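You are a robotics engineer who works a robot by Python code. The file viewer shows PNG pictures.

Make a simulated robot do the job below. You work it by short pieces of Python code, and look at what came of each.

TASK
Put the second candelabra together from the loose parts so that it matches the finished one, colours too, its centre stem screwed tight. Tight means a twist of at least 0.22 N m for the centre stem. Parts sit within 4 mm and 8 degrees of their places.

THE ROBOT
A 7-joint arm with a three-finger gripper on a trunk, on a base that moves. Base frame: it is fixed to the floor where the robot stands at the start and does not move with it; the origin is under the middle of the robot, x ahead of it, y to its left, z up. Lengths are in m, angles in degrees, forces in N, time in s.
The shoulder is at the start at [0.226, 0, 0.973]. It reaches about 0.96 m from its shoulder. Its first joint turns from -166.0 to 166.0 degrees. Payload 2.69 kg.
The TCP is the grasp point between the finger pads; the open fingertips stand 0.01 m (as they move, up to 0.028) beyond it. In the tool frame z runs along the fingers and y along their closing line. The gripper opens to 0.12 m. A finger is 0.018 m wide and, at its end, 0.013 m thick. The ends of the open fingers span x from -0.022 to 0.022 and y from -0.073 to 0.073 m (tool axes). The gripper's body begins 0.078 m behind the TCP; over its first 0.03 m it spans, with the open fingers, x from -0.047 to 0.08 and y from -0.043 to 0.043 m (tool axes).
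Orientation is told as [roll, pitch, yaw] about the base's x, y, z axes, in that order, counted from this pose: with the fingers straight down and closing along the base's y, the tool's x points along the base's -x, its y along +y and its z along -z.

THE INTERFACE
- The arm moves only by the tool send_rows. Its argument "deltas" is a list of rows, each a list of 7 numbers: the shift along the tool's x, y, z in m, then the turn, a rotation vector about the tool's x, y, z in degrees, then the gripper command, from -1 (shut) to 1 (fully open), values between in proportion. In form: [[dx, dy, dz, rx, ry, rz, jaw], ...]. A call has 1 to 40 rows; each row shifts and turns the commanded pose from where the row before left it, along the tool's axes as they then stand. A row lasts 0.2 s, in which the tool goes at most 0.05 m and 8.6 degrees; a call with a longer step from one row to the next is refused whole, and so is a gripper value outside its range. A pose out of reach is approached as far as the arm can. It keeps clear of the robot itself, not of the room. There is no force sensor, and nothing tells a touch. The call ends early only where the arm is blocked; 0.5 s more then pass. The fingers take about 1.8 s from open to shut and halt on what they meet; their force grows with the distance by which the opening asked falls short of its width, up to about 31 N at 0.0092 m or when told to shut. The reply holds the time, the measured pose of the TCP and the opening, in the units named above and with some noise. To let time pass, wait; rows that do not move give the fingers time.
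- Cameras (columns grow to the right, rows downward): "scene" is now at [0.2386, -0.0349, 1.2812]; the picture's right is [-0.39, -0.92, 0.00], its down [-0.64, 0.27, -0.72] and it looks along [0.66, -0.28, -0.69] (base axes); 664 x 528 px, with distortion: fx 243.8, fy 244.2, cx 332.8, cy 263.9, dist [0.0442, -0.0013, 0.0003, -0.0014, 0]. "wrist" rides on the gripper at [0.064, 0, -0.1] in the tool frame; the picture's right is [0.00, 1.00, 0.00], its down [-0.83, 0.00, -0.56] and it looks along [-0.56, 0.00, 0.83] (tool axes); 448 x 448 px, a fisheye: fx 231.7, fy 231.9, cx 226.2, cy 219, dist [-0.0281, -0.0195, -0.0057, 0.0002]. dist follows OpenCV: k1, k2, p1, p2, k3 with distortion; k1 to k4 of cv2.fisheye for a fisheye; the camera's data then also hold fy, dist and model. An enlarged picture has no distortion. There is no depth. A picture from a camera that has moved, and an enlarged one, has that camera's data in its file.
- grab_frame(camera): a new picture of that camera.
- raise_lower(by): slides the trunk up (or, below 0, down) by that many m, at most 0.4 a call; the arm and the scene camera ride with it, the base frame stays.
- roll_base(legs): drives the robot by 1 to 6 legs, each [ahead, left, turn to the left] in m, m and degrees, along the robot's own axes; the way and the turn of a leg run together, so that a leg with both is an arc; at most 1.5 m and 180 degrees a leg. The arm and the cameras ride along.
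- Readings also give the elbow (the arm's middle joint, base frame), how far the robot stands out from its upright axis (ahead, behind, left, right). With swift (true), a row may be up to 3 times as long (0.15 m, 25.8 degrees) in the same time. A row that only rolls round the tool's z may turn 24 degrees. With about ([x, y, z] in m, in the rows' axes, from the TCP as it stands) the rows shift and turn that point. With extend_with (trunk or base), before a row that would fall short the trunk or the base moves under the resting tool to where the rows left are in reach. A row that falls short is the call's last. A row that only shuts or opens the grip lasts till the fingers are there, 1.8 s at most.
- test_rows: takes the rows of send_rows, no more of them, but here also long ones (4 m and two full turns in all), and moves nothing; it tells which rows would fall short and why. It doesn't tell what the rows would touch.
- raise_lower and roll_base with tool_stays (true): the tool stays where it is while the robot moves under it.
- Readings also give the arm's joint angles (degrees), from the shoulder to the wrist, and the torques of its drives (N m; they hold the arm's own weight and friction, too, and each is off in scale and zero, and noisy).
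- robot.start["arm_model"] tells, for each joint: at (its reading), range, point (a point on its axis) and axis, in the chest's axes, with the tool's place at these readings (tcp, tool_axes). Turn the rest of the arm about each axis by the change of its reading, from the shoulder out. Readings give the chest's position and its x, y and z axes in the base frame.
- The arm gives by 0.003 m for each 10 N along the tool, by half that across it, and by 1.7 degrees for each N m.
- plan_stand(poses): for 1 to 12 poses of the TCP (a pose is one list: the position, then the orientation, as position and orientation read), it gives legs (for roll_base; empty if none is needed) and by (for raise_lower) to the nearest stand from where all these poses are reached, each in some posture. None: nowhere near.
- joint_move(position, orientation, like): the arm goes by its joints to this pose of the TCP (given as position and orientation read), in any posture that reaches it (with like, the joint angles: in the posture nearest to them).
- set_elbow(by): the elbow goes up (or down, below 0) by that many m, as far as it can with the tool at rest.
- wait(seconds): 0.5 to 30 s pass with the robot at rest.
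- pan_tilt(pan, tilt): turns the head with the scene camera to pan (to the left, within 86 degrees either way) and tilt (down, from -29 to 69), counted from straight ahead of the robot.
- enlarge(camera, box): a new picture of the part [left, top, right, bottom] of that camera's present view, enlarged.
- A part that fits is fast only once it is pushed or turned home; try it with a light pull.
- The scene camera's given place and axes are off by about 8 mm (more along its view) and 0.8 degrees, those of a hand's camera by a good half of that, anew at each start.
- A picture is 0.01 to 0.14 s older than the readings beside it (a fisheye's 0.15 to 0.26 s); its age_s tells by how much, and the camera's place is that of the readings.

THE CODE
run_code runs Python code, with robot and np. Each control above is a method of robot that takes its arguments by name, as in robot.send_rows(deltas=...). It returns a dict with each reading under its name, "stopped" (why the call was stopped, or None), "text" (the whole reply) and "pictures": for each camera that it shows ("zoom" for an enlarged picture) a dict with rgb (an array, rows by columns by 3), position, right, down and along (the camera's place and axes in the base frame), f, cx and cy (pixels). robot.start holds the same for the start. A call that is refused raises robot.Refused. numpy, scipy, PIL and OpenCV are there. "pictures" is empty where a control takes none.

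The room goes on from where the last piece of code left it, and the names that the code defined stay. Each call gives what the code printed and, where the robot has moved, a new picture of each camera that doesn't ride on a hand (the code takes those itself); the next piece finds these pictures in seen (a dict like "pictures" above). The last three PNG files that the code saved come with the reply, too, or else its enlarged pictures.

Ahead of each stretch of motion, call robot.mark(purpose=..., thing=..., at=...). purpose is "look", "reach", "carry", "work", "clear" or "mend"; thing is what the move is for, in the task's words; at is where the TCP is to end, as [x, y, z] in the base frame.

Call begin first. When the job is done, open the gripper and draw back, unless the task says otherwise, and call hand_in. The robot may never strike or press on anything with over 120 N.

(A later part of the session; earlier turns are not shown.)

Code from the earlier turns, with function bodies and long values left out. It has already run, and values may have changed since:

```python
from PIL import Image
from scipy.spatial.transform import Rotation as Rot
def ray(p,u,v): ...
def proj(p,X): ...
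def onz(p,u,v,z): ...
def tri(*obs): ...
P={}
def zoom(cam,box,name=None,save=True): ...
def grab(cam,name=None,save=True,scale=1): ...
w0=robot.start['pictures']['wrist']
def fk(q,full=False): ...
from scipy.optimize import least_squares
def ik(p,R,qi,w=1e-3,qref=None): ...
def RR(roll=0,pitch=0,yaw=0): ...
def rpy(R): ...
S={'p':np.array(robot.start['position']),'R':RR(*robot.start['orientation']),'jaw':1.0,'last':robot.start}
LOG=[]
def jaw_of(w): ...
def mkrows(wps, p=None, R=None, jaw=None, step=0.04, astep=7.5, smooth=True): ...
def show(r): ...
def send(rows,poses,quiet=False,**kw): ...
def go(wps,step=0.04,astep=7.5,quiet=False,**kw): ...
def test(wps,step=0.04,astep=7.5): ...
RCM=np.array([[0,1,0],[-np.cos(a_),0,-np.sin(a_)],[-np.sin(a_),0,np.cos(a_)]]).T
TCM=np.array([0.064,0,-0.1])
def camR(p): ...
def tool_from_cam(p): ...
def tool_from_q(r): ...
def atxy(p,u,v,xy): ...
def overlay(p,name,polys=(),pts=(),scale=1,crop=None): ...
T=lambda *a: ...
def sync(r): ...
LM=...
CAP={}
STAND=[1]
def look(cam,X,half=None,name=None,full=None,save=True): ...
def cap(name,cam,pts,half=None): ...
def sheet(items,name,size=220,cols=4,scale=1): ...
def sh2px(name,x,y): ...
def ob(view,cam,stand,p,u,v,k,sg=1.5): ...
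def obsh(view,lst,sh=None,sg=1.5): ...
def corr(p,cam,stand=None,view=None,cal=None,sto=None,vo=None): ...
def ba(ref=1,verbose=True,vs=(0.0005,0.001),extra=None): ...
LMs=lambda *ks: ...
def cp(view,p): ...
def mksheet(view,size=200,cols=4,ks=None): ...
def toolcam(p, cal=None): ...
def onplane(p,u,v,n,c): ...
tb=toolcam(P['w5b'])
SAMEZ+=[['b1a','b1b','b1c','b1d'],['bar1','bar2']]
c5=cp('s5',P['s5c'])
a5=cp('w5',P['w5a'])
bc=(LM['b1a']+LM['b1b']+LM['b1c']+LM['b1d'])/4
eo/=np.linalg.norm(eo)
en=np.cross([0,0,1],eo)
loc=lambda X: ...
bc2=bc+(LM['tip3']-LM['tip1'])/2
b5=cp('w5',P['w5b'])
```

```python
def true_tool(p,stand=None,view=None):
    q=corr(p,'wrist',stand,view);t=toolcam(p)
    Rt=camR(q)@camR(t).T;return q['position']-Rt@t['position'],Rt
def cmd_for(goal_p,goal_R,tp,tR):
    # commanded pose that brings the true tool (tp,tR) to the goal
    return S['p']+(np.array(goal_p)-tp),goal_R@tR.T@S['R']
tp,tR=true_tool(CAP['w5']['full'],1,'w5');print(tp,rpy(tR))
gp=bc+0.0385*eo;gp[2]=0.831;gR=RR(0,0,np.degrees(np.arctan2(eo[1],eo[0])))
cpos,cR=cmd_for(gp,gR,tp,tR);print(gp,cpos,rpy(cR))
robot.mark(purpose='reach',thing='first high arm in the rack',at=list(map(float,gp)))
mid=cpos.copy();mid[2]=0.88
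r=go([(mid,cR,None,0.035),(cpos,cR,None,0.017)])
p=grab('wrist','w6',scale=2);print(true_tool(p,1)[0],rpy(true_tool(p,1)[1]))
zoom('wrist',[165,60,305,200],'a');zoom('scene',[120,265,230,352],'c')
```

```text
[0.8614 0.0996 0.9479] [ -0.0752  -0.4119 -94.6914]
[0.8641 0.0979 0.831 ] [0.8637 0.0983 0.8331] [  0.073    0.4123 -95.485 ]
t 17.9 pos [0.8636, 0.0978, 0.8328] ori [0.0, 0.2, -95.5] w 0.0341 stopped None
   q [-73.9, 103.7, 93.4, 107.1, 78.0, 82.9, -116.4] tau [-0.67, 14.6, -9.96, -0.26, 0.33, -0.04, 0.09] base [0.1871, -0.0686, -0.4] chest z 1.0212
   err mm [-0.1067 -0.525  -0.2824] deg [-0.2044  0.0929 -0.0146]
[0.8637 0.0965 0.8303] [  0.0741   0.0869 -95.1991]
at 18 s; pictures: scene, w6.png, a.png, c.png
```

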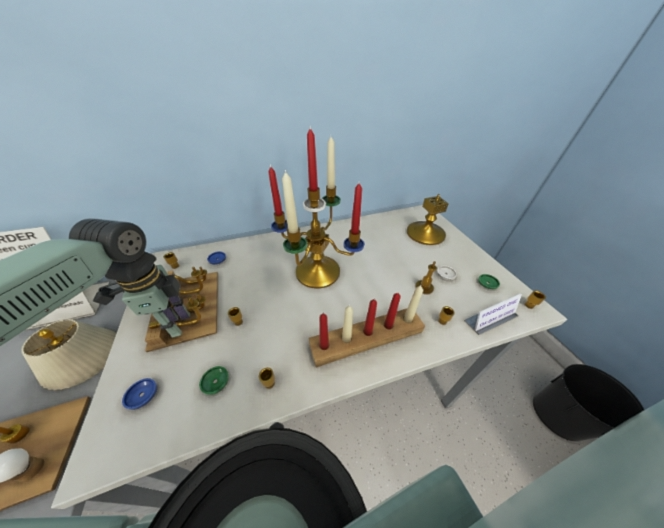

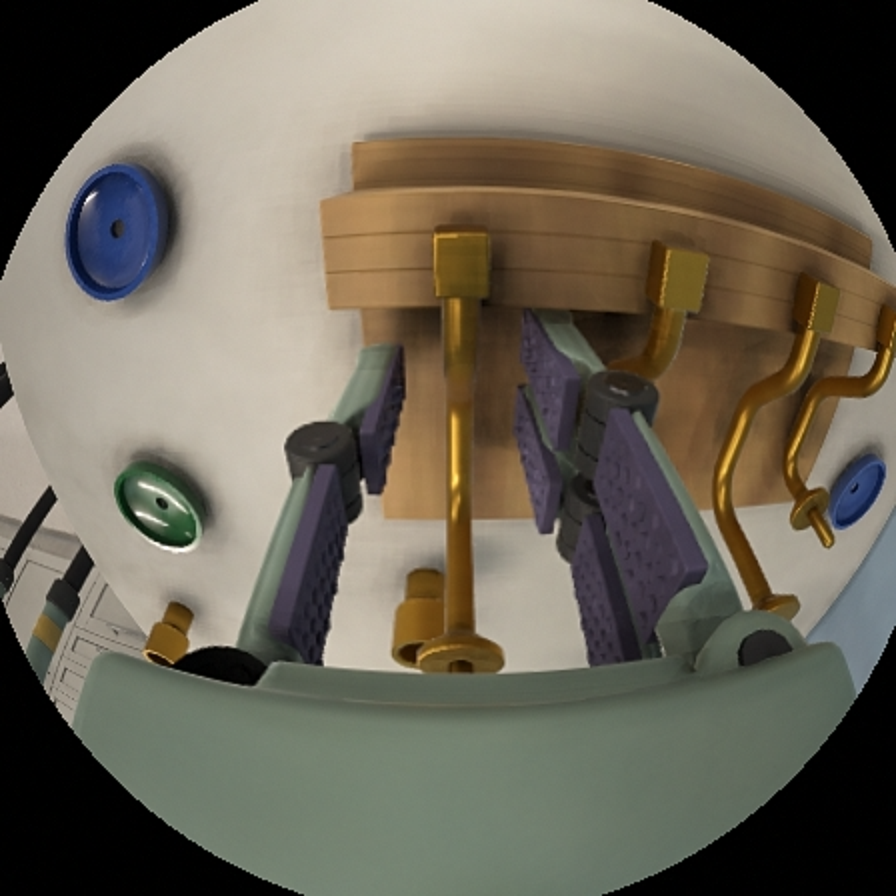

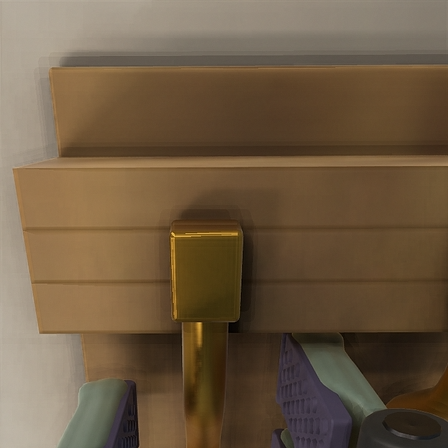

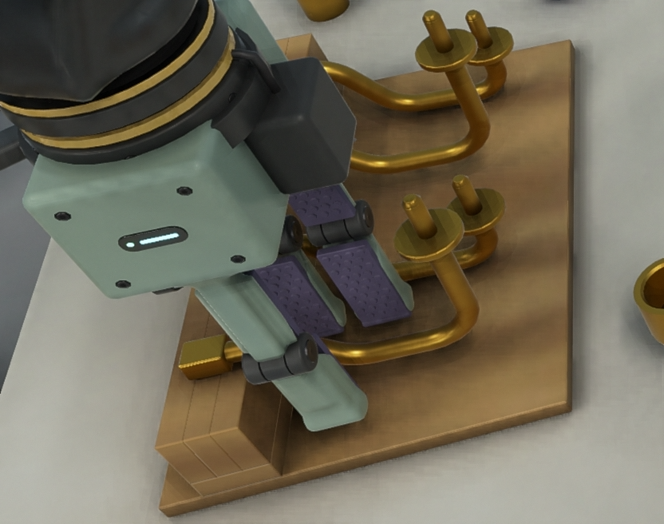

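```python
P['w6a']=P['a'];CAP['w6']={'cam':'wrist','stand':1,'full':P['w6']}
for k,u,v in [('b1a',170.5,234),('b1b',243,234),('b1c',240,321),('b1d',173,320),('bar1',13,168),('bar2',38,333),('k3',50,69)]:
    ob('w6','wrist',1,P['w6a'],u,v,k,1.5)
c=cap('w6','wrist',LMs('blue1','green1','k1','blue2','tip4','k2'));mksheet('w6',cols=3)
```

```text
at 18 s; pictures: w6s.png
```

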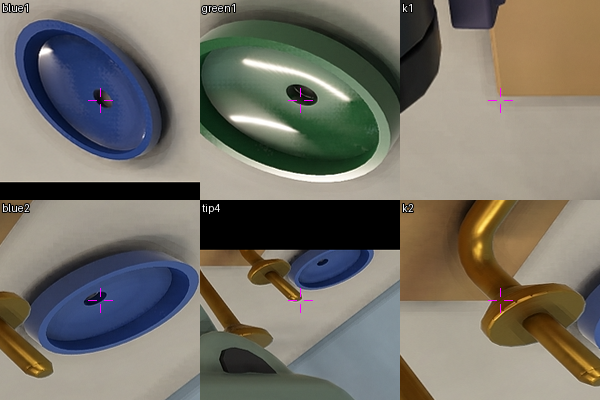

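```python
obsh('w6',[('blue1',102,98),('green1',302,94),('blue2',95,298)],sg=3);obsh('w6',[('k1',497,95),('tip4',298,297)])
ba()
tp,tR=true_tool(P['w6'],1,'w6')
bc=(LM['b1a']+LM['b1b']+LM['b1c']+LM['b1d'])/4
print('block in tool',tR.T@(bc-tp)*1e3,'tip',tR.T@(LM['tip1']-tp)*1e3)
def grip(j,n=1):
    r=robot.send_rows(deltas=[[0,0,0,0,0,0,float(j)]]*n);S['jaw']=float(j);S['last']=r;LOG.append({a:b for a,b in r.items() if a!='pictures'});show(r);return r
if abs((tR.T@(bc-tp))[1])<0.001:
    r=grip(-1)
    zoom('wrist',[165,60,305,200],'a')
    robot.mark(purpose='carry',thing='first high arm',at=[0.864,0.098,0.90])
    r=go([(S['p']+[0,0,0.03],None,None,0.01),(S['p']+[0,0,0.07],None,None,0.025)])
    grab('wrist','w7',scale=2);zoom('scene',[110,240,220,327],'c')
```

```text
wrist [-2.17  1.91  1.42] [-0.36 -0.03 -0.02] sd [0.64 2.08 3.01] [0.11 0.21 0.31]
scene [ 9.69  4.2  -4.82] [ 0.33  0.39 -0.08] sd [3.2  3.31 3.57] [0.13 0.3  0.29]
stand 0 [ 0.58 -0.59] -0.0
stand 1 [0. 0.] 0.0
w2 rms 0.87 worst k1 1.7 [-0.3  0.  -0.1] [-0.02  0.02  0.09]
s2 rms 0.63 worst k1 1.6 [-0.1 -0.1 -0.1] [-0.02  0.01 -0.  ]
s1 rms 0.74 worst k3 1.1 [-0.1  0.1 -0. ] [0.01 0.02 0.  ]
w1 rms 1.00 worst k1 2.3 [ 0.1 -0.1 -0. ] [-0.01  0.    0.01]
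w3 rms 1.60 worst cupB 3.4 [0.4 0.5 0. ] [ 0.04 -0.02 -0.3 ]
w4 rms 0.94 worst tip1 1.5 [-0.1 -0.7  0.4] [-0.03  0.04  0.08]
w5 rms 0.76 worst tip1 1.3 [-0.4  0.2 -0.4] [ 0.02 -0.02 -0.05]
s5 rms 0.85 worst k1 2.4 [ 0.2 -0.   0.1] [ 0.   -0.03 -0.  ]
w6 rms 0.45 worst green1 0.8 [0.3 0.  0.2] [-0.01 -0.    0.01]
b1a [0.8624 0.1438 0.8352]
b1b [0.8738 0.1429 0.8353]
b1c [0.8727 0.1289 0.8352]
b1d [0.8612 0.13   0.8352]
bar1 [0.8368 0.1544 0.8241]
bar2 [0.8341 0.1268 0.8241]
blue1 [0.7386 0.1665 0.7836]
blue2 [ 1.108  -0.0017  0.7836]
cupA [ 0.6551 -0.0723  0.8252]
cupB [ 0.8371 -0.0314  0.8252]
cupC [1.1265 0.1201 0.8252]
green1 [0.7057 0.0317 0.7835]
k1 [0.8251 0.021  0.7859]
k2 [1.0441 0.003  0.786 ]
k3 [0.8384 0.17   0.786 ]
tip1 [0.8591 0.0426 0.8908]
tip2 [0.9106 0.0402 0.8428]
tip3 [0.962  0.034  0.8907]
tip4 [1.0142 0.0318 0.8427]
block in tool [40.0422 -0.1506 -4.6887] tip [-54.1092  -0.014  -60.3936]
t 18.9 pos [0.8632, 0.0979, 0.8326] ori [0.0, 0.2, -95.4] w 0.009 stopped None
   q [-74.0, 103.7, 93.5, 107.1, 78.0, 82.9, -116.5] tau [-0.05, 15.42, -10.5, -0.68, 0.44, -0.27, 0.19] base [0.1871, -0.0686, -0.4] chest z 1.0212
t 20.5 pos [0.8628, 0.0985, 0.9053] ori [0.0, 0.2, -95.5] w 0.0084 stopped None
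   q [-74.7, 108.0, 86.5, 104.5, 72.0, 88.8, -114.7] tau [-0.7, 14.37, -10.37, -1.19, 0.29, -0.01, 0.17] base [0.1871, -0.0686, -0.4] chest z 1.0215
   err mm [-0.9067  0.175   2.2176] deg [-0.2044  0.0929 -0.0146]
at 21 s; pictures: scene, a.png, w7.png, c.png
```

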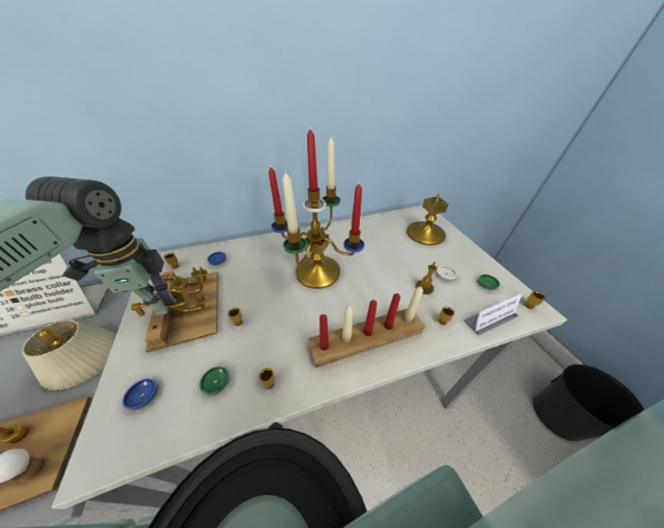

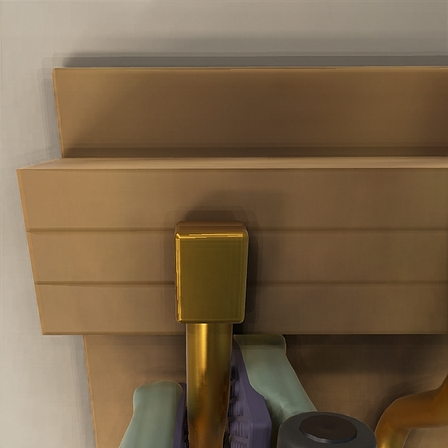

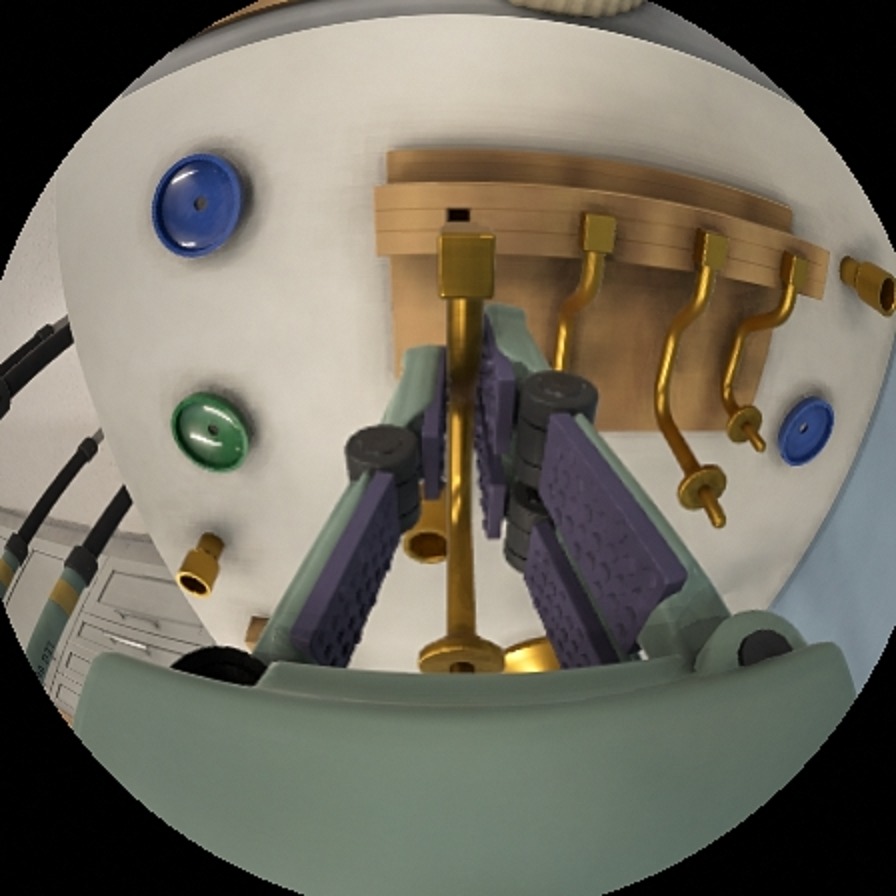

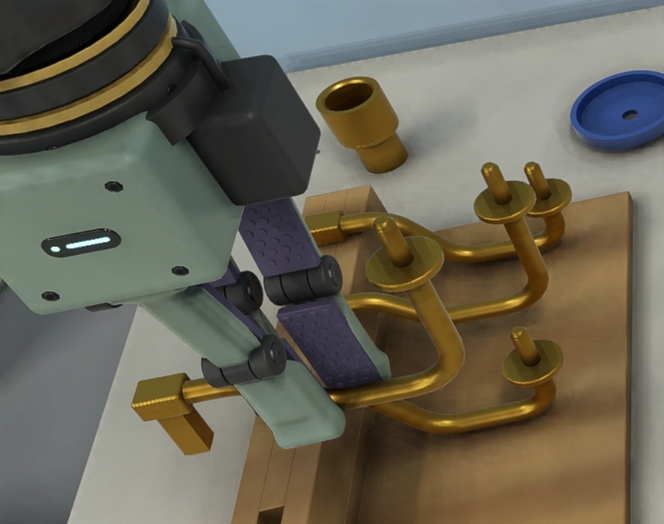

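```python
P['s7c']=P['c']
zoom('wrist',[195,85,275,165],'w7a');zoom('scene',[122,292,177,336],'s7a');zoom('wrist',[190,270,270,350],'w7b')
```

```text
at 21 s; pictures: w7a.png, s7a.png, w7b.png
```

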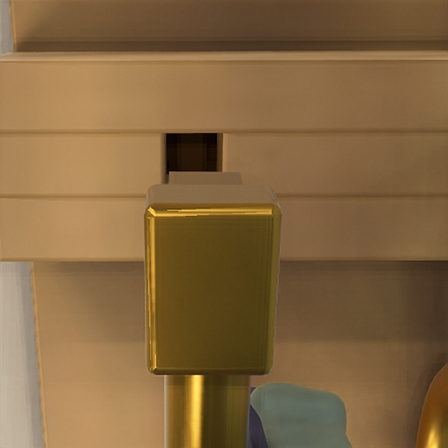

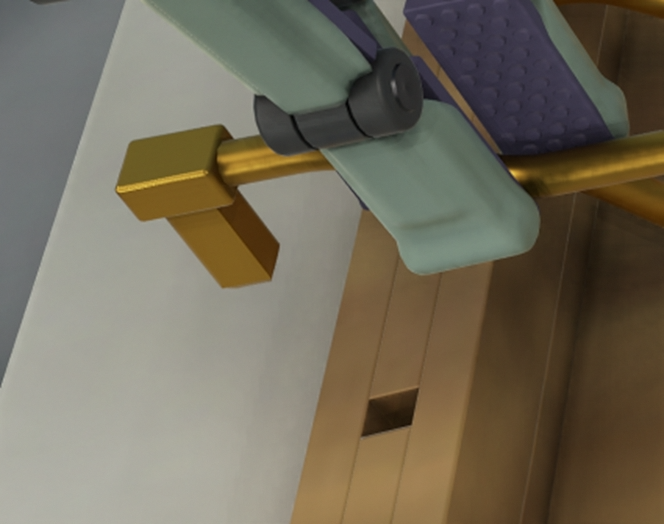

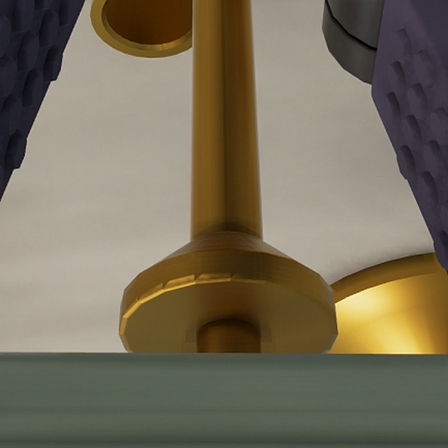

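```python
CAP['w7']={'cam':'wrist','stand':1,'full':P['w7']};CAP['s7']={'cam':'scene','stand':1}
for k,u,v in [('h1a',165,133),('h1b',222,133)]: ob('w7','wrist',1,P['w7a'],u,v,k)
for k,u,v in [('h1a',362,436),('h1b',368,400)]: ob('s7','scene',1,P['s7a'],u,v,k,2)
LM['h1a']=np.array([.864,.142,.824]);LM['h1b']=np.array([.872,.142,.824]);SAMEZ[-1]+=['h1a','h1b']
for k,u,v in [('blue2',630,114),('cupC',347,96),('tip3',490,167),('tip4',533,167),('tip2',518,332),('k2',631,192)]: ob('s7','scene',1,P['s7c'],u,v,k,2)
for k,u,v in [('blue1',199.5,204),('green1',212,430),('blue2',804,428),('bar1',375,187),('bar2',377,253),('k3',387.5,152),('tip3',719,522),('tip4',760,447)]: ob('w7','wrist',1,P['w7'],u/2-.25,v/2-.25,k,.6)
ba(verbose=False)
W=cp('w7',P['w7a']);Sc=cp('s7',P['s7a'])
print('hole',[onz(Sc,*uv,LM['h1a'][2]) for uv in [(362,436),(368,400),(418,388),(411,425)]])
tp,tR=true_tool(P['w7'],1,'w7')
# part frame: origin at the peg's top centre, axes as the tool's (x to the inner end, z down)
def armpts(d):
    pw,pl,bi,bo,bw,bh=d
    o={}
    for sy,ny in((-1,'L'),(1,'R')):
        o['pi'+ny]=[pw/2,sy*pw/2,pl];o['po'+ny]=[-pw/2,sy*pw/2,pl]
        o['ti'+ny]=[bi,sy*bw/2,-bh];o['to'+ny]=[-bo,sy*bw/2,-bh];o['bi'+ny]=[bi,sy*bw/2,0];o['bo'+ny]=[-bo,sy*bw/2,0]
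    o['rt']=[-pw/2,-pw/2,0]
    return {k:np.array(v) for k,v in o.items()}
ow=[('piL',169,172),('piR',242,172),('tiL',145,208),('tiR',281,208),('toL',149,375),('toR',273,375),('biL',148,184),('biR',272,184)]
os_=[('piL',223,288),('poL',271,279),('poR',280,243),('tiL',115,189),('tiR',130,141),('toR',222,124),('toL',212,172),('biL',141,222),('boL',234,204)]
Wb=cp('w7',P['w7b'])
def f(x):
    R=tR@Rot.from_rotvec(x[3:6]).as_matrix();t=tp+tR@x[:3];m=armpts(x[6:12]);res=[]
    for k,u,v in ow: res+=list(proj(W,t+R@m[k])[0]-[u,v])
    for k,u,v in os_: res+=list((proj(Sc,t+R@m[k])[0]+x[12:14]-[u,v])/1.5)
    res+=list(x[12:14]/3)
    res.append(proj(Wb,t+R@np.array([-.092,0,-.046]))[0][0]-229.5)
    return np.array(res)
s=least_squares(f,[.041,0,.006,0,0,0,.008,.02,.006,.008,.011,.011,0,0],x_scale=1e-3)
sd=np.sqrt(np.diag(np.linalg.inv(s.jac.T@s.jac)))
print(s.x[:3]*1e3,np.degrees(s.x[3:6]),s.x[6:12]*1e3,s.x[12:]);print('sd',sd[:3]*1e3,np.degrees(sd[3:6]),sd[6:12]*1e3);print(s.fun.round(1))
print('tip in tool',(s.x[:3]+Rot.from_rotvec(s.x[3:6]).apply([0,0,s.x[7]]))*1e3)
AD=s.x[6:12].copy();HP=s.x[:6].copy()
```

```text
hole [array([0.8637, 0.1428, 0.8248]), array([0.8723, 0.1424, 0.8248]), array([0.8715, 0.1335, 0.8248]), array([0.8627, 0.1342, 0.8248])]
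[40.2305  0.7867  5.3042] [-0.1614  3.2619 -0.0716] [ 8.0708 22.8761  7.1946  7.3534 11.5756  9.4498] [-0.3792  5.164 ]
sd [0.2109 0.037  0.5634] [0.1599 0.4431 0.0976] [0.1242 0.301  0.2388 0.2472 0.0914 0.2506]
[ 0.6 -0.2 -0.7 -0.2  0.6 -0.1 -0.2 -0.1 -0.5 -0.2 -1.7 -0.1  0.4  0.4  0.9  0.4 -0.9 -0.3  0.8 -0.8  0.8  0.1 -0.6  0.7 -0.  -1.1  1.6 -1.1 -1.2
  0.3 -0.8  0.6  0.3  0.8 -0.1  1.7  0.5]
tip in tool [41.5322  0.8503 28.1431]
at 21 s; pictures: none, as the robot has not moved
```

```python
ZT=0.782
CAP['s1']={'cam':'scene','stand':0};CAP['w1']={'cam':'wrist','stand':0}
s1c=cp('s1',P['s1']);w0c=corr(w0,'wrist',0);s2c=cp('s2',CAP['s2']['full'])
print('cab',onz(s1c,537,458,0),onz(s1c,640,408,0),onz(w0c,121,58,0),onz(w0c,60,78,0),onz(w0c,125,5,0))
print('leg',onz(s1c,435,361,0),onz(s2c,446,406,0),onz(w0c,147,140,0))
print('bin',onz(s1c,545,387,0),'table corners',onz(s1c,528,255,ZT),onz(s2c,566,320,ZT),onz(s1c,117,363,ZT),onz(s2c,440,204,ZT))
for n,(pp,u,v) in dict(white=(P['r2'],188,177),green2=(P['r2'],378,210),cupD=(P['r2'],157,354),cupE=(P['r2'],553,293),stem=(P['r2'],83,231),base=(P['h1'],288,385),fin=(P['f2'],333,378)).items():
    LM[n]=onz(cp('s1',pp),u,v,ZT+.002);print(n,LM[n])
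LM['hub']=atxy(cp('s1',P['h1']),354,122,LM['base'][:2]);print(LM['hub'])
print(atxy(cp('s1',P['c'] if False else P['s1']),311,81,LM['fin'][:2]))
im=Image.fromarray(w0['rgb'][0:160,20:180]).resize((640,640),Image.BICUBIC);im.save('a.png')
im=Image.fromarray(P['s1']['rgb'][300:528,430:664]).resize((702,684),Image.BICUBIC);im.save('b.png')
```

```text
cab [ 0.0927 -0.8942  0.    ] [ 0.0503 -1.4927  0.    ] [ 0.0776 -0.9027  0.    ] [ 0.0677 -1.343   0.    ] [-0.2951 -0.9037  0.    ]
leg [ 0.5614 -0.7852  0.    ] [ 0.5622 -0.7817  0.    ] [ 0.5593 -0.7839  0.    ]
bin [ 0.2608 -1.1912  0.    ] table corners [ 0.5164 -0.8122  0.782 ] [ 0.5171 -0.8111  0.782 ] [0.6136 0.264  0.782 ] [ 1.1065 -0.9188  0.782 ]
white [ 0.7614 -0.6467  0.784 ]
green2 [ 0.6852 -0.7342  0.784 ]
cupD [ 0.6288 -0.5174  0.784 ]
cupE [ 0.5817 -0.7674  0.784 ]
stem [ 0.7395 -0.5481  0.784 ]
base [ 0.9563 -0.7256  0.784 ]
fin [ 0.9246 -0.2822  0.784 ]
[ 0.9567 -0.7253  0.9166]
[ 0.924  -0.2839  1.1861]
at 21 s; pictures: a.png, b.png
```

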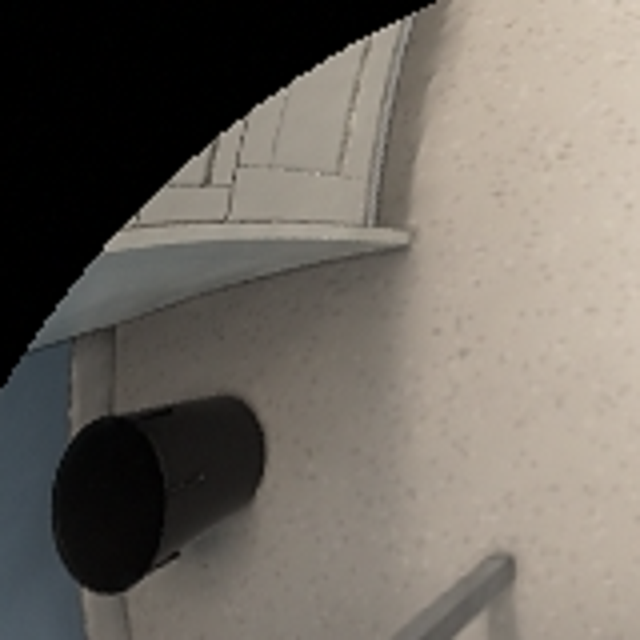

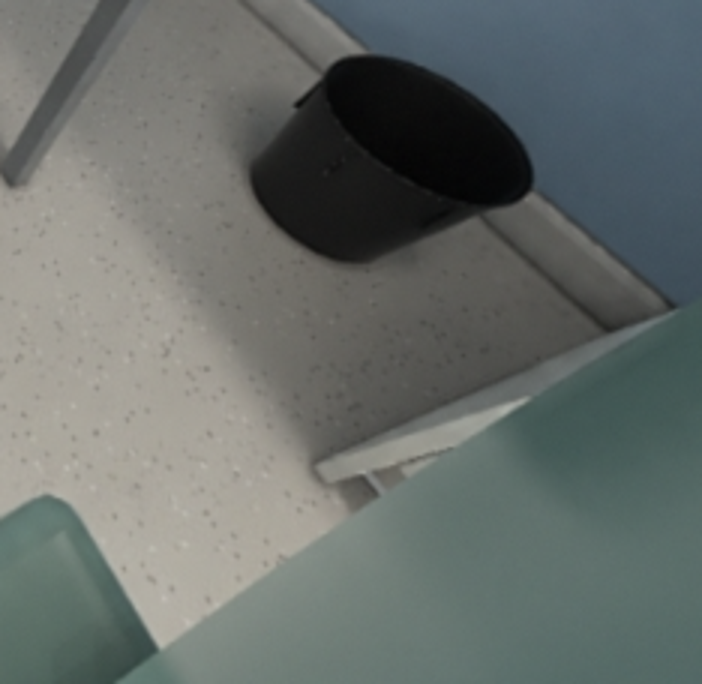

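```python
FIN=[]
for a,b in zip([(311,81),(278,120),(291,113),(329,95),(351,130)],[(310,127),(271,166),(287,170),(331,135),(359,182)]):
    X,e=tri((s1c,*a),(s2c,*b));FIN.append(X);print(X,e)
def segd(a,b,c,d):
    ts=np.linspace(0,1,25)[:,None];A=a+(b-a)*ts;C=c+(d-c)*ts
    return np.linalg.norm(A[:,None]-C[None],axis=2).min()
def clear_fin(r=None):
    r=r or S['last'];q=np.array(r['joint angles']);tcp,Rt,pts,_=fk(q,True);C=np.array(r['chest axes']).T;o=np.array(r['chest position'])
    pts=pts@C.T+o;tcp=C@tcp+o
    segs=[(pts[1],pts[3]),(pts[3],pts[5]),(pts[5],tcp)]
    return [round(min(segd(a,b,F,np.array([F[0],F[1],0.9])) for F in FIN),3) for a,b in segs],pts[3].round(3)
wps=[([0.84,0.085,0.97],None),([0.78,0.04,1.02],None),([0.70,-0.04,1.04],RR(0,0,262))]
test(wps);print(clear_fin())
```

```text
[ 0.9454 -0.2904  1.1833] [0.0009 0.0009]
[ 1.0056 -0.2082  1.094 ] [0.001 0.001]
[ 0.8667 -0.2123  1.1385] [0.0007 0.0007]
[ 1.0298 -0.3729  1.1373] [0.0011 0.0011]
[ 0.8602 -0.3659  1.0903] [0.0005 0.0005]
8 every row is in reach
([np.float64(0.477), np.float64(0.311), np.float64(0.311)], array([0.535, 0.251, 1.135]))
at 21 s; pictures: scene
```

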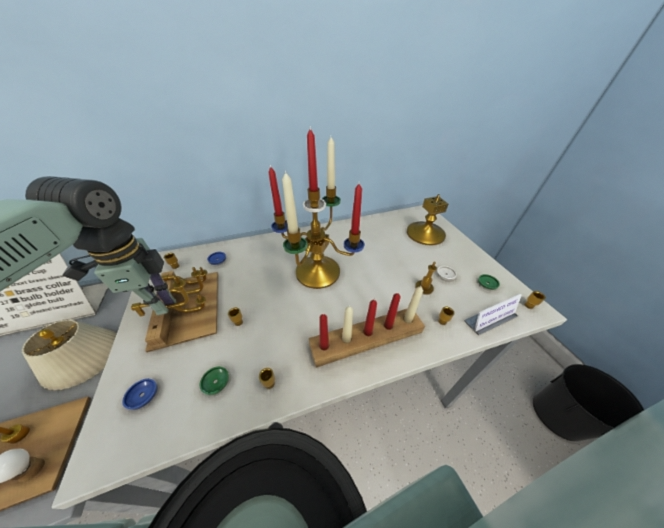

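```python
robot.mark(purpose='carry',thing='first high arm',at=[0.95,-0.78,0.99])
r=go([([0.84,0.085,0.97],None),([0.78,0.04,1.02],None),([0.71,-0.03,1.04],RR(0,0,262))]);print(clear_fin())
b0=np.array(r['robot x, y, heading'])
r=robot.roll_base(legs=[[0.0,-0.22,-30]]);show(r);sync(r);print(clear_fin(),np.array(r['robot x, y, heading'])-b0)
def leg_to(x,y,h,b=None,twist=False):
    b=np.array(S['last']['robot x, y, heading']) if b is None else b
    d=np.array([x-b[0],y-b[1]]);dh=h-b[2];a=np.radians(b[2]+(dh/2 if twist else 0))
    v=np.array([[np.cos(a),np.sin(a)],[-np.sin(a),np.cos(a)]])@d
    if twist and abs(dh)>1e-3: v=v/np.sinc(np.radians(dh)/2/np.pi)
    return [float(v[0]),float(v[1]),float(dh)]
if not r['stopped']:
    r=robot.roll_base(legs=[leg_to(0.21,-0.50,r['robot x, y, heading'][2])]);show(r);sync(r);print(clear_fin())
STAND[0]=2
grab('wrist','w8',scale=2)
```

```text
t 22.6 pos [0.7129, -0.0288, 1.0417] ori [0.1, -0.1, -97.8] w 0.0084 stopped None
   q [-80.8, 113.9, 55.9, 124.8, 50.6, 100.8, -137.5] tau [0.09, 9.12, -7.03, -4.11, 0.19, 0.1, 0.19] base [0.1871, -0.0686, -0.4] chest z 1.0218
   err mm [2.9 1.2 1.7] deg [-0.1128 -0.0853  0.2001]
([np.float64(0.478), np.float64(0.277), np.float64(0.24)], array([0.491, 0.243, 1.186]))
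t 25.9 pos [0.6103, -0.5043, 1.0428] ori [0.1, -0.1, -127.0] w 0.0084 stopped None
   q [-78.9, 111.3, 55.1, 124.7, 51.8, 103.3, -139.4] tau [-0.4, 9.67, -7.65, -3.81, 0.21, -0.11, 0.21] base [0.1274, -0.2828, -29.1] chest z 1.0222
([np.float64(0.313), np.float64(0.302), np.float64(0.287)], array([ 0.56 , -0.162,  1.172])) [ -0.0597  -0.2142 -28.7   ]
t 27.9 pos [0.6943, -0.7255, 1.0427] ori [0.1, 0.0, -127.1] w 0.0084 stopped None
   q [-78.9, 111.3, 55.1, 124.7, 51.8, 103.3, -139.4] tau [0.05, 10.37, -7.16, -4.06, 0.21, 0.13, 0.14] base [0.2157, -0.5012, -29.2] chest z 1.0236
([np.float64(0.23), np.float64(0.23), np.float64(0.394)], array([ 0.646, -0.381,  1.173]))
at 28 s; pictures: scene, w8.png
```

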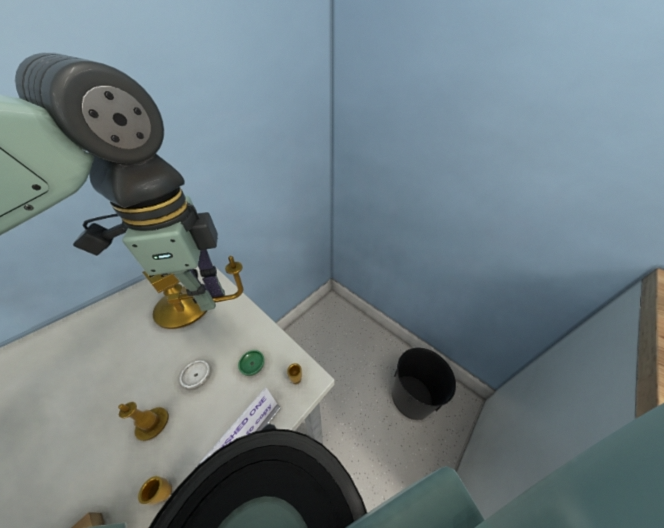

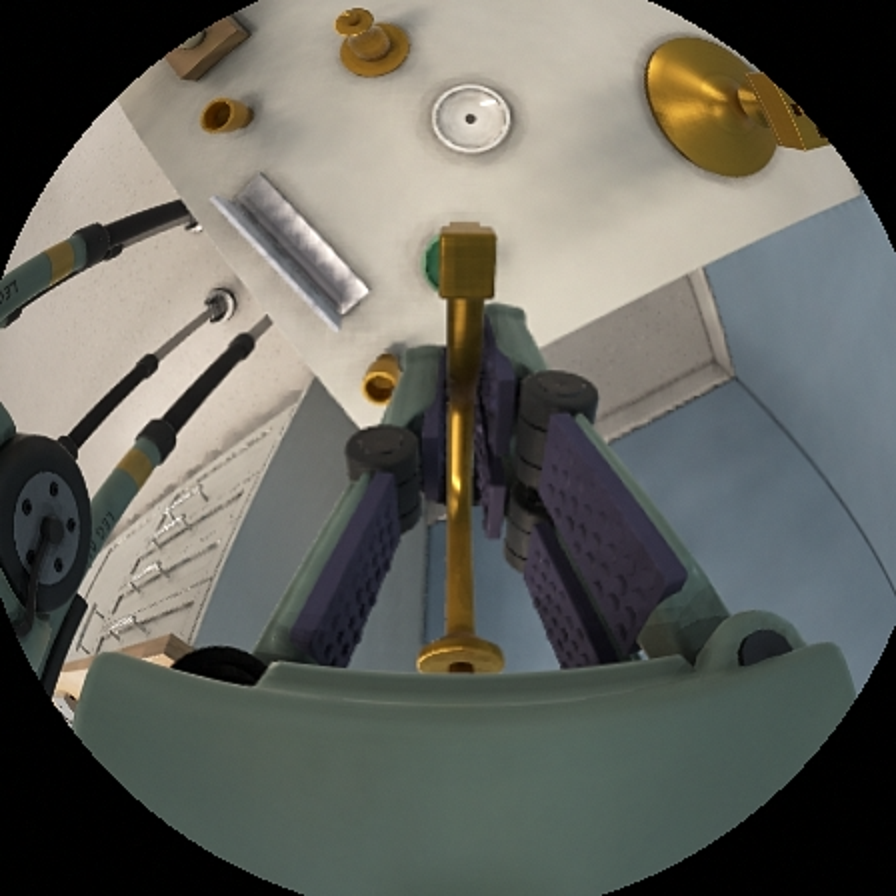

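```python
def ry(d): return Rot.from_rotvec([0,np.radians(d),0]).as_matrix()
def tool_for_part(pos,R,HP):
    Rt=R@Rot.from_rotvec(HP[3:6]).as_matrix().T;return np.array(pos)-Rt@HP[:3],Rt
cap('w8','wrist',LMs('white','cupD','cupE'))
robot.mark(purpose='look',thing='bare base',at=list(map(float,S['p'])))
r=robot.pan_tilt(pan=12,tilt=42);S['last']=r
hy=-6.;e1=np.array([np.cos(np.radians(hy)),np.sin(np.radians(hy)),0]);e2=np.cross([0,0,1],e1)
gp,gR=tool_for_part(LM['hub']-0.017*e2+[0,0,0.023+0.04],RR(0,0,hy+270),HP);print(gp,rpy(gR))
robot.mark(purpose='carry',thing='first high arm',at=list(map(float,gp)))
r=go([([0.86,-0.765,1.02],RR(0,0,255)),(gp,gR,None,0.03)]);print(clear_fin())
grab('wrist','w9',scale=2);look('scene',LM['hub']+[0,-0.01,0.02],40,'c')
```

```text
[ 0.9499 -0.7817  0.9872] [ -0.1595  -3.262  -96.067 ]
t 31.7 pos [0.9513, -0.7805, 0.9848] ori [0.1, -3.4, -96.1] w 0.0084 stopped None
   q [-55.9, 110.3, 83.9, 79.9, 68.7, 96.5, -140.1] tau [0.37, 17.78, -9.58, -1.58, 0.14, 0.0, 0.18] base [0.2101, -0.5036, -29.2] chest z 1.0241
   err mm [ 1.3696  1.2379 -2.3609] deg [-0.1647 -0.243  -0.0179]
([np.float64(0.194), np.float64(0.194), np.float64(0.405)], array([ 0.727, -0.493,  1.152]))
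at 32 s; pictures: scene, w9.png, c.png
```

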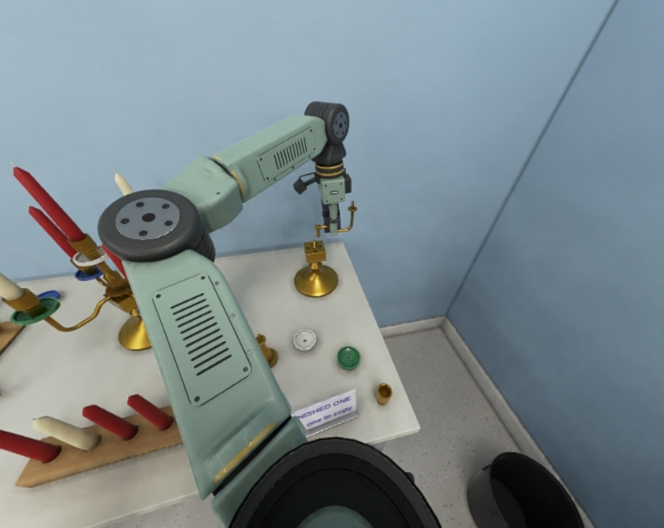

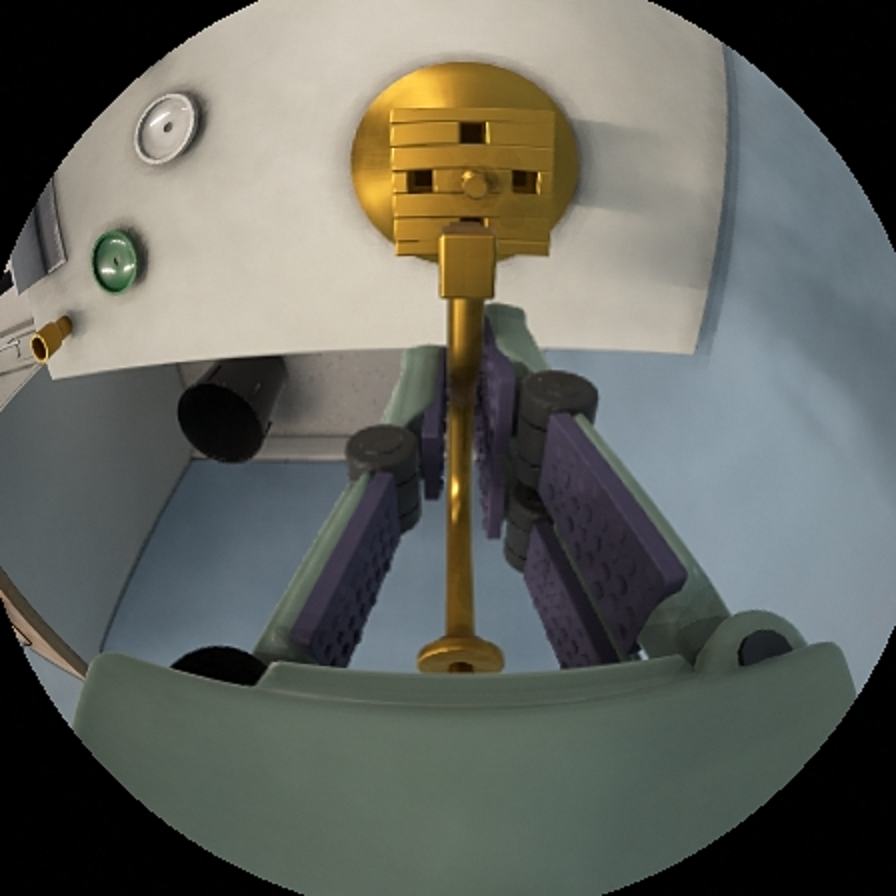

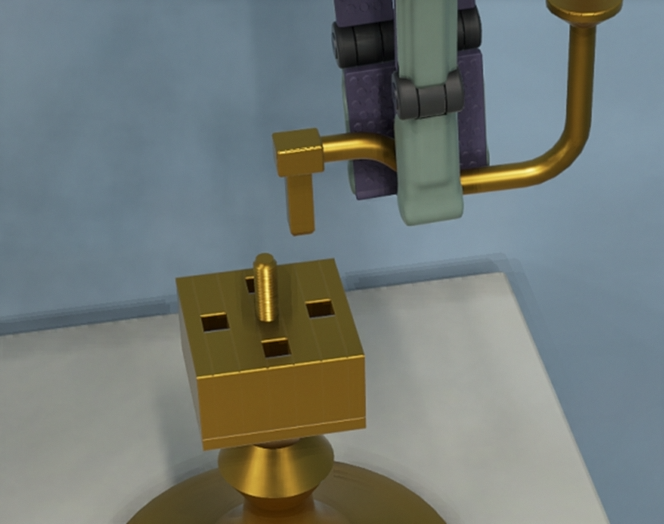

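```python
P['s9c']=P['c']
z=zoom('wrist',[188,48,288,148],'w9a',save=False);Image.fromarray(z['rgb']).resize((896,896),Image.BICUBIC).save('w9a.png')
zoom('scene',[295,222,340,258],'s9a')
CAP['s9']={'cam':'scene','stand':2};cap('w9','wrist',LMs('white','green2','cupE'));cap('s9','scene',LMs('white','green2','cupE'))
sheet([(z,proj(cp(v,z),LM[k])[0],k) for v in('w8','w9','s9') for k,z in CAP[v]['z'].items()],'m9',size=220,cols=3)
```

```text
at 32 s; pictures: w9a.png, s9a.png, m9.png
```

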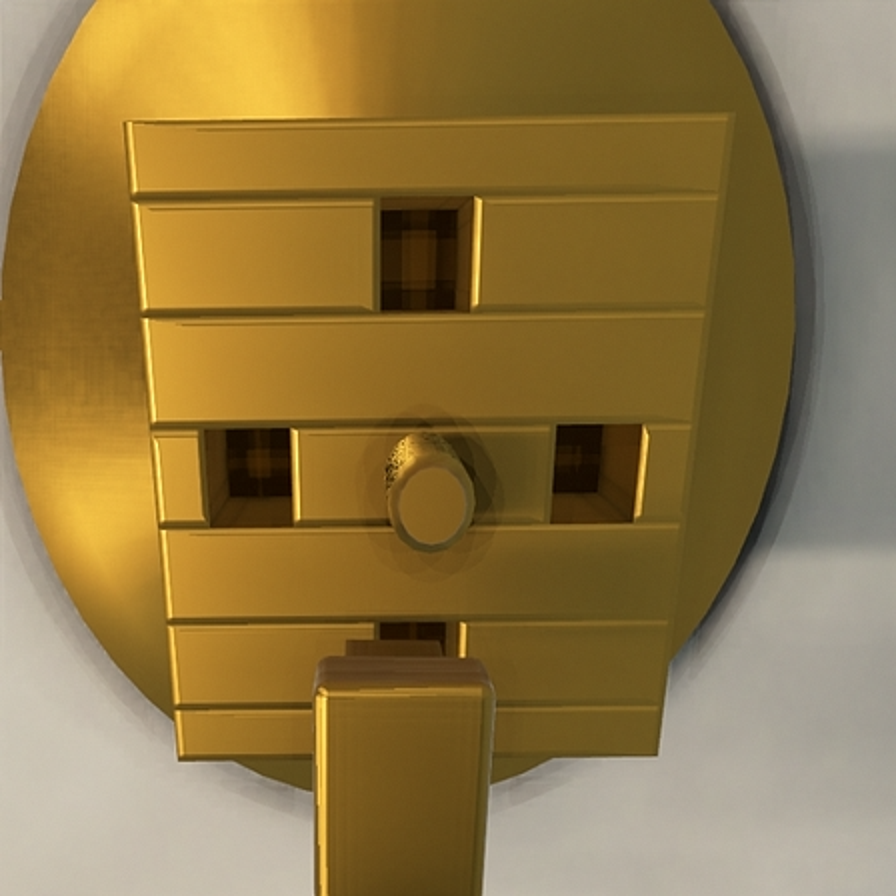

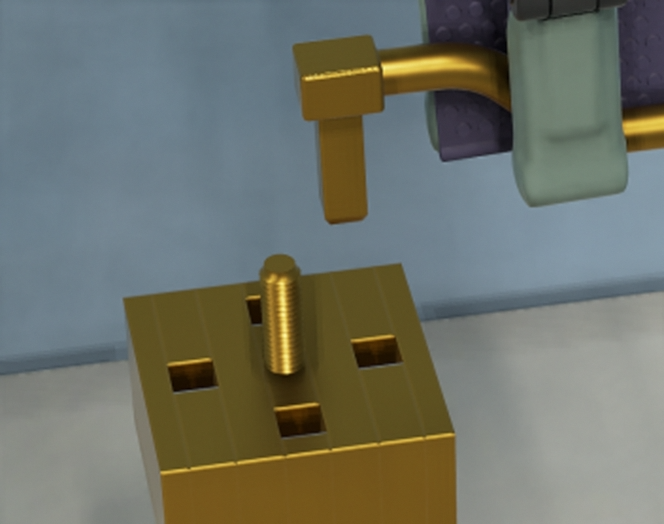

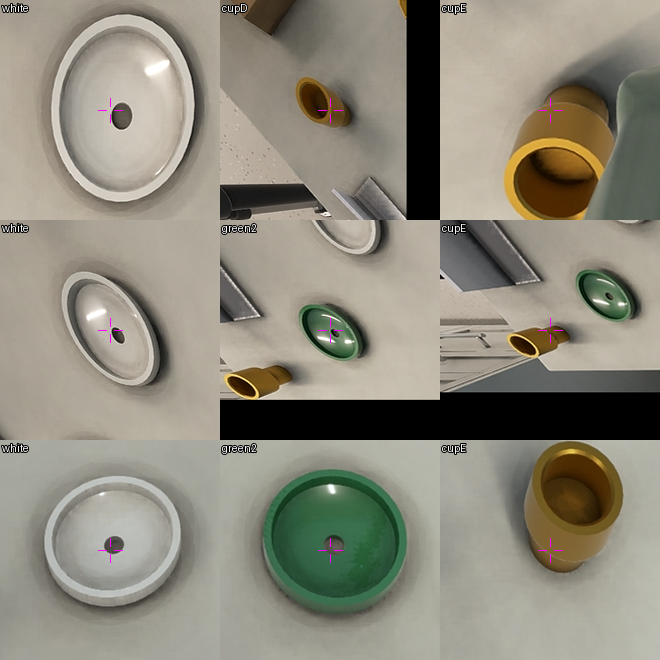

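```python
for k in('cupD','cupE'): LM[k][2]=0.825
for v,lst in [('w8',[('white',122,116),('cupD',313,98),('cupE',558,181)]),('w9',[('white',118,335),('green2',335,333),('cupE',523,343)]),('s9',[('white',114,545),('green2',334,544),('cupE',576,488)])]: obsh(v,lst,'m9',2)
for k,u,v in [('white',188,177),('green2',378,210),('cupD',178,291),('cupE',588,234)]: ob('s1','scene',0,P['r2'],u,v,k,2)
# hub corners: n/f = near/far, l/r = left/right
for k,u,v in [('Hnl',124,121),('Hfl',735,113),('Hnr',177,761),('Hfr',658,756)]: ob('w9','wrist',2,P['w9a'],u/2-.25,v/2-.25,k,1);LM[k]=LM['hub'].copy()
for k,u,v in [('Hfl',124,298),('Hfr',402,264),('Hnr',455,433),('Hnl',161,470)]: ob('s9','scene',2,P['s9a'],u,v,k,2)
for k,u,v in [('Hfl',157,151),('Hnl',287,242),('Hnr',496,213)]: ob('s1','scene',0,P['h2'],u,v,k,3)
SAMEZ.append(['Hnl','Hfl','Hnr','Hfr'])
ba(vs=(0.0007,0.002))
```

```text
wrist [-2.51  1.89  1.37] [-0.38  0.09 -0.15] sd [0.54 2.06 2.96] [0.11 0.15 0.18]
scene [10.1   3.92 -5.21] [ 0.4   0.36 -0.23] sd [2.34 3.01 2.82] [0.12 0.2  0.16]
stand 0 [-0.18 -0.85] -0.02
stand 2 [-2.41  0.18] 0.19
stand 1 [0. 0.] 0.0
w2 rms 0.74 worst k1 1.4 [-0.3  0.  -0. ] [-0.04  0.02  0.14]
s2 rms 0.64 worst k1 1.6 [-0.2 -0.  -0.1] [-0.    0.02  0.01]
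s1 rms 0.57 worst k3 1.0 [-0.2  0.1  0. ] [0.02 0.03 0.01]
w1 rms 0.96 worst k1 2.3 [ 0.2 -0.1 -0. ] [-0.04  0.    0.03]
w3 rms 1.12 worst cupB 3.0 [0.3 0.4 0.1] [ 0.04 -0.03 -0.58]
w4 rms 0.73 worst tip1 1.4 [-0.  -0.4  0.4] [-0.02  0.07  0.11]
w5 rms 0.75 worst cupB 1.3 [-0.4  0.5 -0.4] [ 0.05 -0.02 -0.12]
s5 rms 0.85 worst k1 2.2 [0.1 0.  0.1] [ 0.03 -0.02  0.  ]
w6 rms 0.52 worst green1 1.0 [0.4 0.4 0. ] [-0.    0.   -0.01]
w7 rms 0.98 worst green1 1.9 [ 0.  -1.1  0.2] [-0.07 -0.08  0.1 ]
s7 rms 0.52 worst k2 0.7 [ 0.1 -0.1 -0.1] [-0.02  0.02  0.01]
w8 rms 0.40 worst white 0.5 [0.  0.  0.1] [ 0.   -0.   -0.01]
w9 rms 0.33 worst cupE 0.7 [-0.1  0.1 -0.3] [-0.    0.01  0.01]
s9 rms 0.41 worst Hnl 0.7 [ 0.  -0.1  0.1] [-0.04 -0.06 -0.02]
Hfl [ 0.9919 -0.704   0.9155]
Hfr [ 0.9872 -0.7596  0.9155]
Hnl [ 0.9365 -0.6992  0.9155]
Hnr [ 0.9316 -0.7547  0.9156]
b1a [0.8622 0.1442 0.8349]
b1b [0.8736 0.1433 0.835 ]
b1c [0.8726 0.1293 0.8349]
b1d [0.8611 0.1304 0.8348]
bar1 [0.8367 0.1547 0.8241]
bar2 [0.8341 0.1273 0.8241]
blue1 [0.7382 0.1666 0.7834]
blue2 [ 1.1087 -0.001   0.7834]
cupA [ 0.6551 -0.0728  0.8249]
cupB [ 0.8373 -0.0313  0.8249]
cupC [1.1266 0.1211 0.8249]
cupD [ 0.6337 -0.5233  0.825 ]
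cupE [ 0.5852 -0.7747  0.8249]
green1 [0.7055 0.0316 0.7833]
green2 [ 0.6877 -0.7386  0.7834]
h1a [0.8634 0.1427 0.8241]
h1b [0.8722 0.1421 0.8241]
k1 [0.8252 0.021  0.7855]
k2 [1.0446 0.0035 0.7856]
k3 [0.8381 0.1703 0.7856]
tip1 [0.8591 0.0428 0.8906]
tip2 [0.9106 0.0406 0.8425]
tip3 [0.9622 0.0344 0.8905]
tip4 [1.0144 0.0323 0.8424]
white [ 0.7634 -0.6503  0.7834]
at 32 s; pictures: none, as the robot has not moved
```

```python
def hubpts(d):
    a,r_,h=d;o={}
    for n,sx in(('n',-1),('f',1)):
        for m,sy in(('l',1),('r',-1)):
            o['H'+n+m]=[sx*a/2,sy*a/2,0]
            for s,c in(('N',(-r_,0)),('F',(r_,0)),('L',(0,r_)),('R',(0,-r_))): o[s+n+m]=[c[0]+sx*h/2,c[1]+sy*h/2,0]
    return {k:np.array(v,float) for k,v in o.items()}
HD=np.array([0.0556,0.0178,0.0088]);HUB=np.array([0.9618,-0.7294,0.9155,np.radians(-4.95)])
SLOT={'F':0,'L':90,'N':180,'R':270}
def fit_ah(Wp,ow,Sp,os_,stand,slot,HP0,hps=(.001,.001,.001,.02,.02,.02),free_dims=False,wsc=2):
    W=corr(Wp,'wrist',stand);tp,tR=true_tool(Wp,stand);Sc=corr(Sp,'scene',stand) if Sp is not None else None
    def pts(x):
        R=tR@Rot.from_rotvec(x[3:6]).as_matrix();t=tp+tR@x[:3]
        m={k:t+R@v for k,v in armpts(x[6:12]).items()}
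        Rh=Rot.from_rotvec([x[19],x[20],0]).as_matrix()@Rot.from_rotvec([0,0,x[15]]).as_matrix()
        m.update({k:x[12:15]+Rh@v for k,v in hubpts(x[16:19]).items()});return m,t,R,Rh
    def f(x):
        m=pts(x)[0];res=[]
        for k,u,v in ow: res+=list((proj(W,m[k])[0]-[(u+.5)/wsc-.5,(v+.5)/wsc-.5])/0.8)
        for k,u,v in os_: res+=list((proj(Sc,m[k]+x[21:24])[0]-[u,v])/1.5)
        res+=list((x[:6]-HP0)/np.array(hps))+list((x[6:12]-AD)/(2e-4 if free_dims else 3e-5))+list((x[16:19]-HD)/np.array([3e-4,1e-3,1e-3] if free_dims else [3e-5]*3))+list(x[19:21]/0.003)+list(x[21:24]/0.003)
        return np.array(res)
    s=least_squares(f,np.r_[HP0,AD,HUB,HD,0,0,0,0,0],x_scale=1e-3);x=s.x;m,t,R,Rh=pts(x)
    n=len(ow)+len(os_);rr=np.linalg.norm(s.fun[:2*n].reshape(-1,2),axis=1)
    print('rms %.2f'%np.sqrt((rr**2).mean()),'worst',[(o[0],round(e,1)) for o,e in zip(ow+os_,rr) if e>2])
    print('HP',x[:3]*1e3,np.degrees(x[3:6]),'AD',x[6:12]*1e3,'HD',x[16:19]*1e3);print('hub',x[12:15],np.degrees(x[15]),'tilt',np.degrees(x[19:21]),'scene off',x[21:24]*1e3)
    a=np.radians(SLOT[slot]);eo=Rh@[np.cos(a),np.sin(a),0];hole=x[12:15]+eo*x[17]
    Rg=Rh@RR(0,0,SLOT[slot]);tip=t+R@[0,0,x[7]]
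    print('tip - socket in part axes (inward, side, down) mm',Rg.T@(tip-hole)*1e3,'turn deg',Rot.from_matrix(Rg.T@R).as_rotvec(degrees=True))
    return dict(x=x,hole=hole,Rg=Rg,tip=tip,R=R,tp=tp,tR=tR,HP=x[:6].copy())
ow=[('Hnl',124,121),('Hfl',735,113),('Hnr',177,761),('Hfr',658,756),('Lnr',380,311),('Lfr',470,310),('Nnl',205,429),('Nfl',292,428),('Nfr',294,525),('Nnr',210,526),('Fnl',554,425),('Ffl',644,425),('Ffr',634,521),('Fnr',551,522),('Rnl',378,623),('Rfl',460,622),
    ('piL',346,641),('piR',443,641),('tiL',314,690),('tiR',495,690)]
os_=[('Hfl',124,298),('Hfr',402,264),('Hnr',455,433),('Hnl',161,470),('Lfl',168,362),('Lfr',212,358),('Lnr',217,388),('Lnl',171,393),('Rfl',351,340),('Rfr',395,335),('Rnr',402,363),('Rnl',357,369),('Nfl',275,407),('Nfr',320,403),('Nnr',326,433),('Nnl',279,438),
     ('piL',325,224),('poL',367,219),('tiL',298,76),('toL',380,66),('toR',373,35),('tiR',293,43),('biL',303,121),('boL',384,112)]
F=fit_ah(P['w9a'],ow,P['s9a'],os_,2,'R',HP,free_dims=True)
```

```text
rms 1.28 worst [('Fnl', np.float64(2.2)), ('piL', np.float64(2.2)), ('poL', np.float64(2.5)), ('tiL', np.float64(2.6)), ('toL', np.float64(2.1))]
HP [40.4013  0.8559  4.0586] [-0.2047  3.0867  0.3077] AD [ 8.1028 23.2895  7.1824  7.2882 11.4549  9.6683] HD [55.4905 17.9055  8.685 ]
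hub [ 0.9619 -0.7293  0.9166] -4.9627086387838935 tilt [-0.0153  0.0406] scene off [-1.2773  0.9923 -1.1913]
tip - socket in part axes (inward, side, down) mm [  5.6998  -3.9648 -37.9791] turn deg [-0.3304 -0.3967  1.0209]
at 32 s; pictures: none, as the robot has not moved
```

```python
AD=F['x'][6:12].copy();HD=F['x'][16:19].copy();HUB=F['x'][12:16].copy();HP=F['HP'].copy()
def goal_cmd(F,up,off=(0,0),rot=True):
    Rg=F['Rg'] if rot else F['R']
    tipg=F['hole']+F['Rg']@[off[0],off[1],-up]
    gp,gR=tool_for_part(tipg-Rg@[0,0,AD[1]],Rg,F['HP'])
    return cmd_for(gp,gR,F['tp'],F['tR'])
c1,cR=goal_cmd(F,0.015);c2,_=goal_cmd(F,0.003)
robot.mark(purpose='carry',thing='first high arm',at=list(map(float,c2)))
r=go([(c1,cR,None,0.012),(c2,cR,None,0.006)])
def shots(n,X,wbox=None,sh=20):
    full=grab('wrist');u,v=proj(corr(full,'wrist',STAND[0]),X)[0]
    z=zoom('wrist',wbox or [u-50,v-65,u+50,v+35],n+'w',save=False);Image.fromarray(z['rgb']).resize((896,896),Image.BICUBIC).save(n+'w.png')
    full=grab('scene');u,v=proj(corr(full,'scene',STAND[0]),X)[0]
    zoom('scene',[u-sh,v-sh*.8-3,u+sh,v+sh*.8-3],n+'s')
shots('i1',F['hole'])
```

```text
t 33.2 pos [0.9553, -0.7886, 0.9525] ori [-0.6, -3.0, -95.2] w 0.0084 stopped None
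   q [-54.9, 107.3, 85.6, 80.6, 71.1, 94.9, -141.7] tau [-0.43, 18.6, -10.17, -1.05, 0.12, -0.05, 0.12] base [0.2101, -0.5036, -29.2] chest z 1.0243
   err mm [ 1.0763 -0.5314  0.5905] deg [-0.1221  0.1164 -0.1768]
at 33 s; pictures: scene, i1w.png, i1s.png
```

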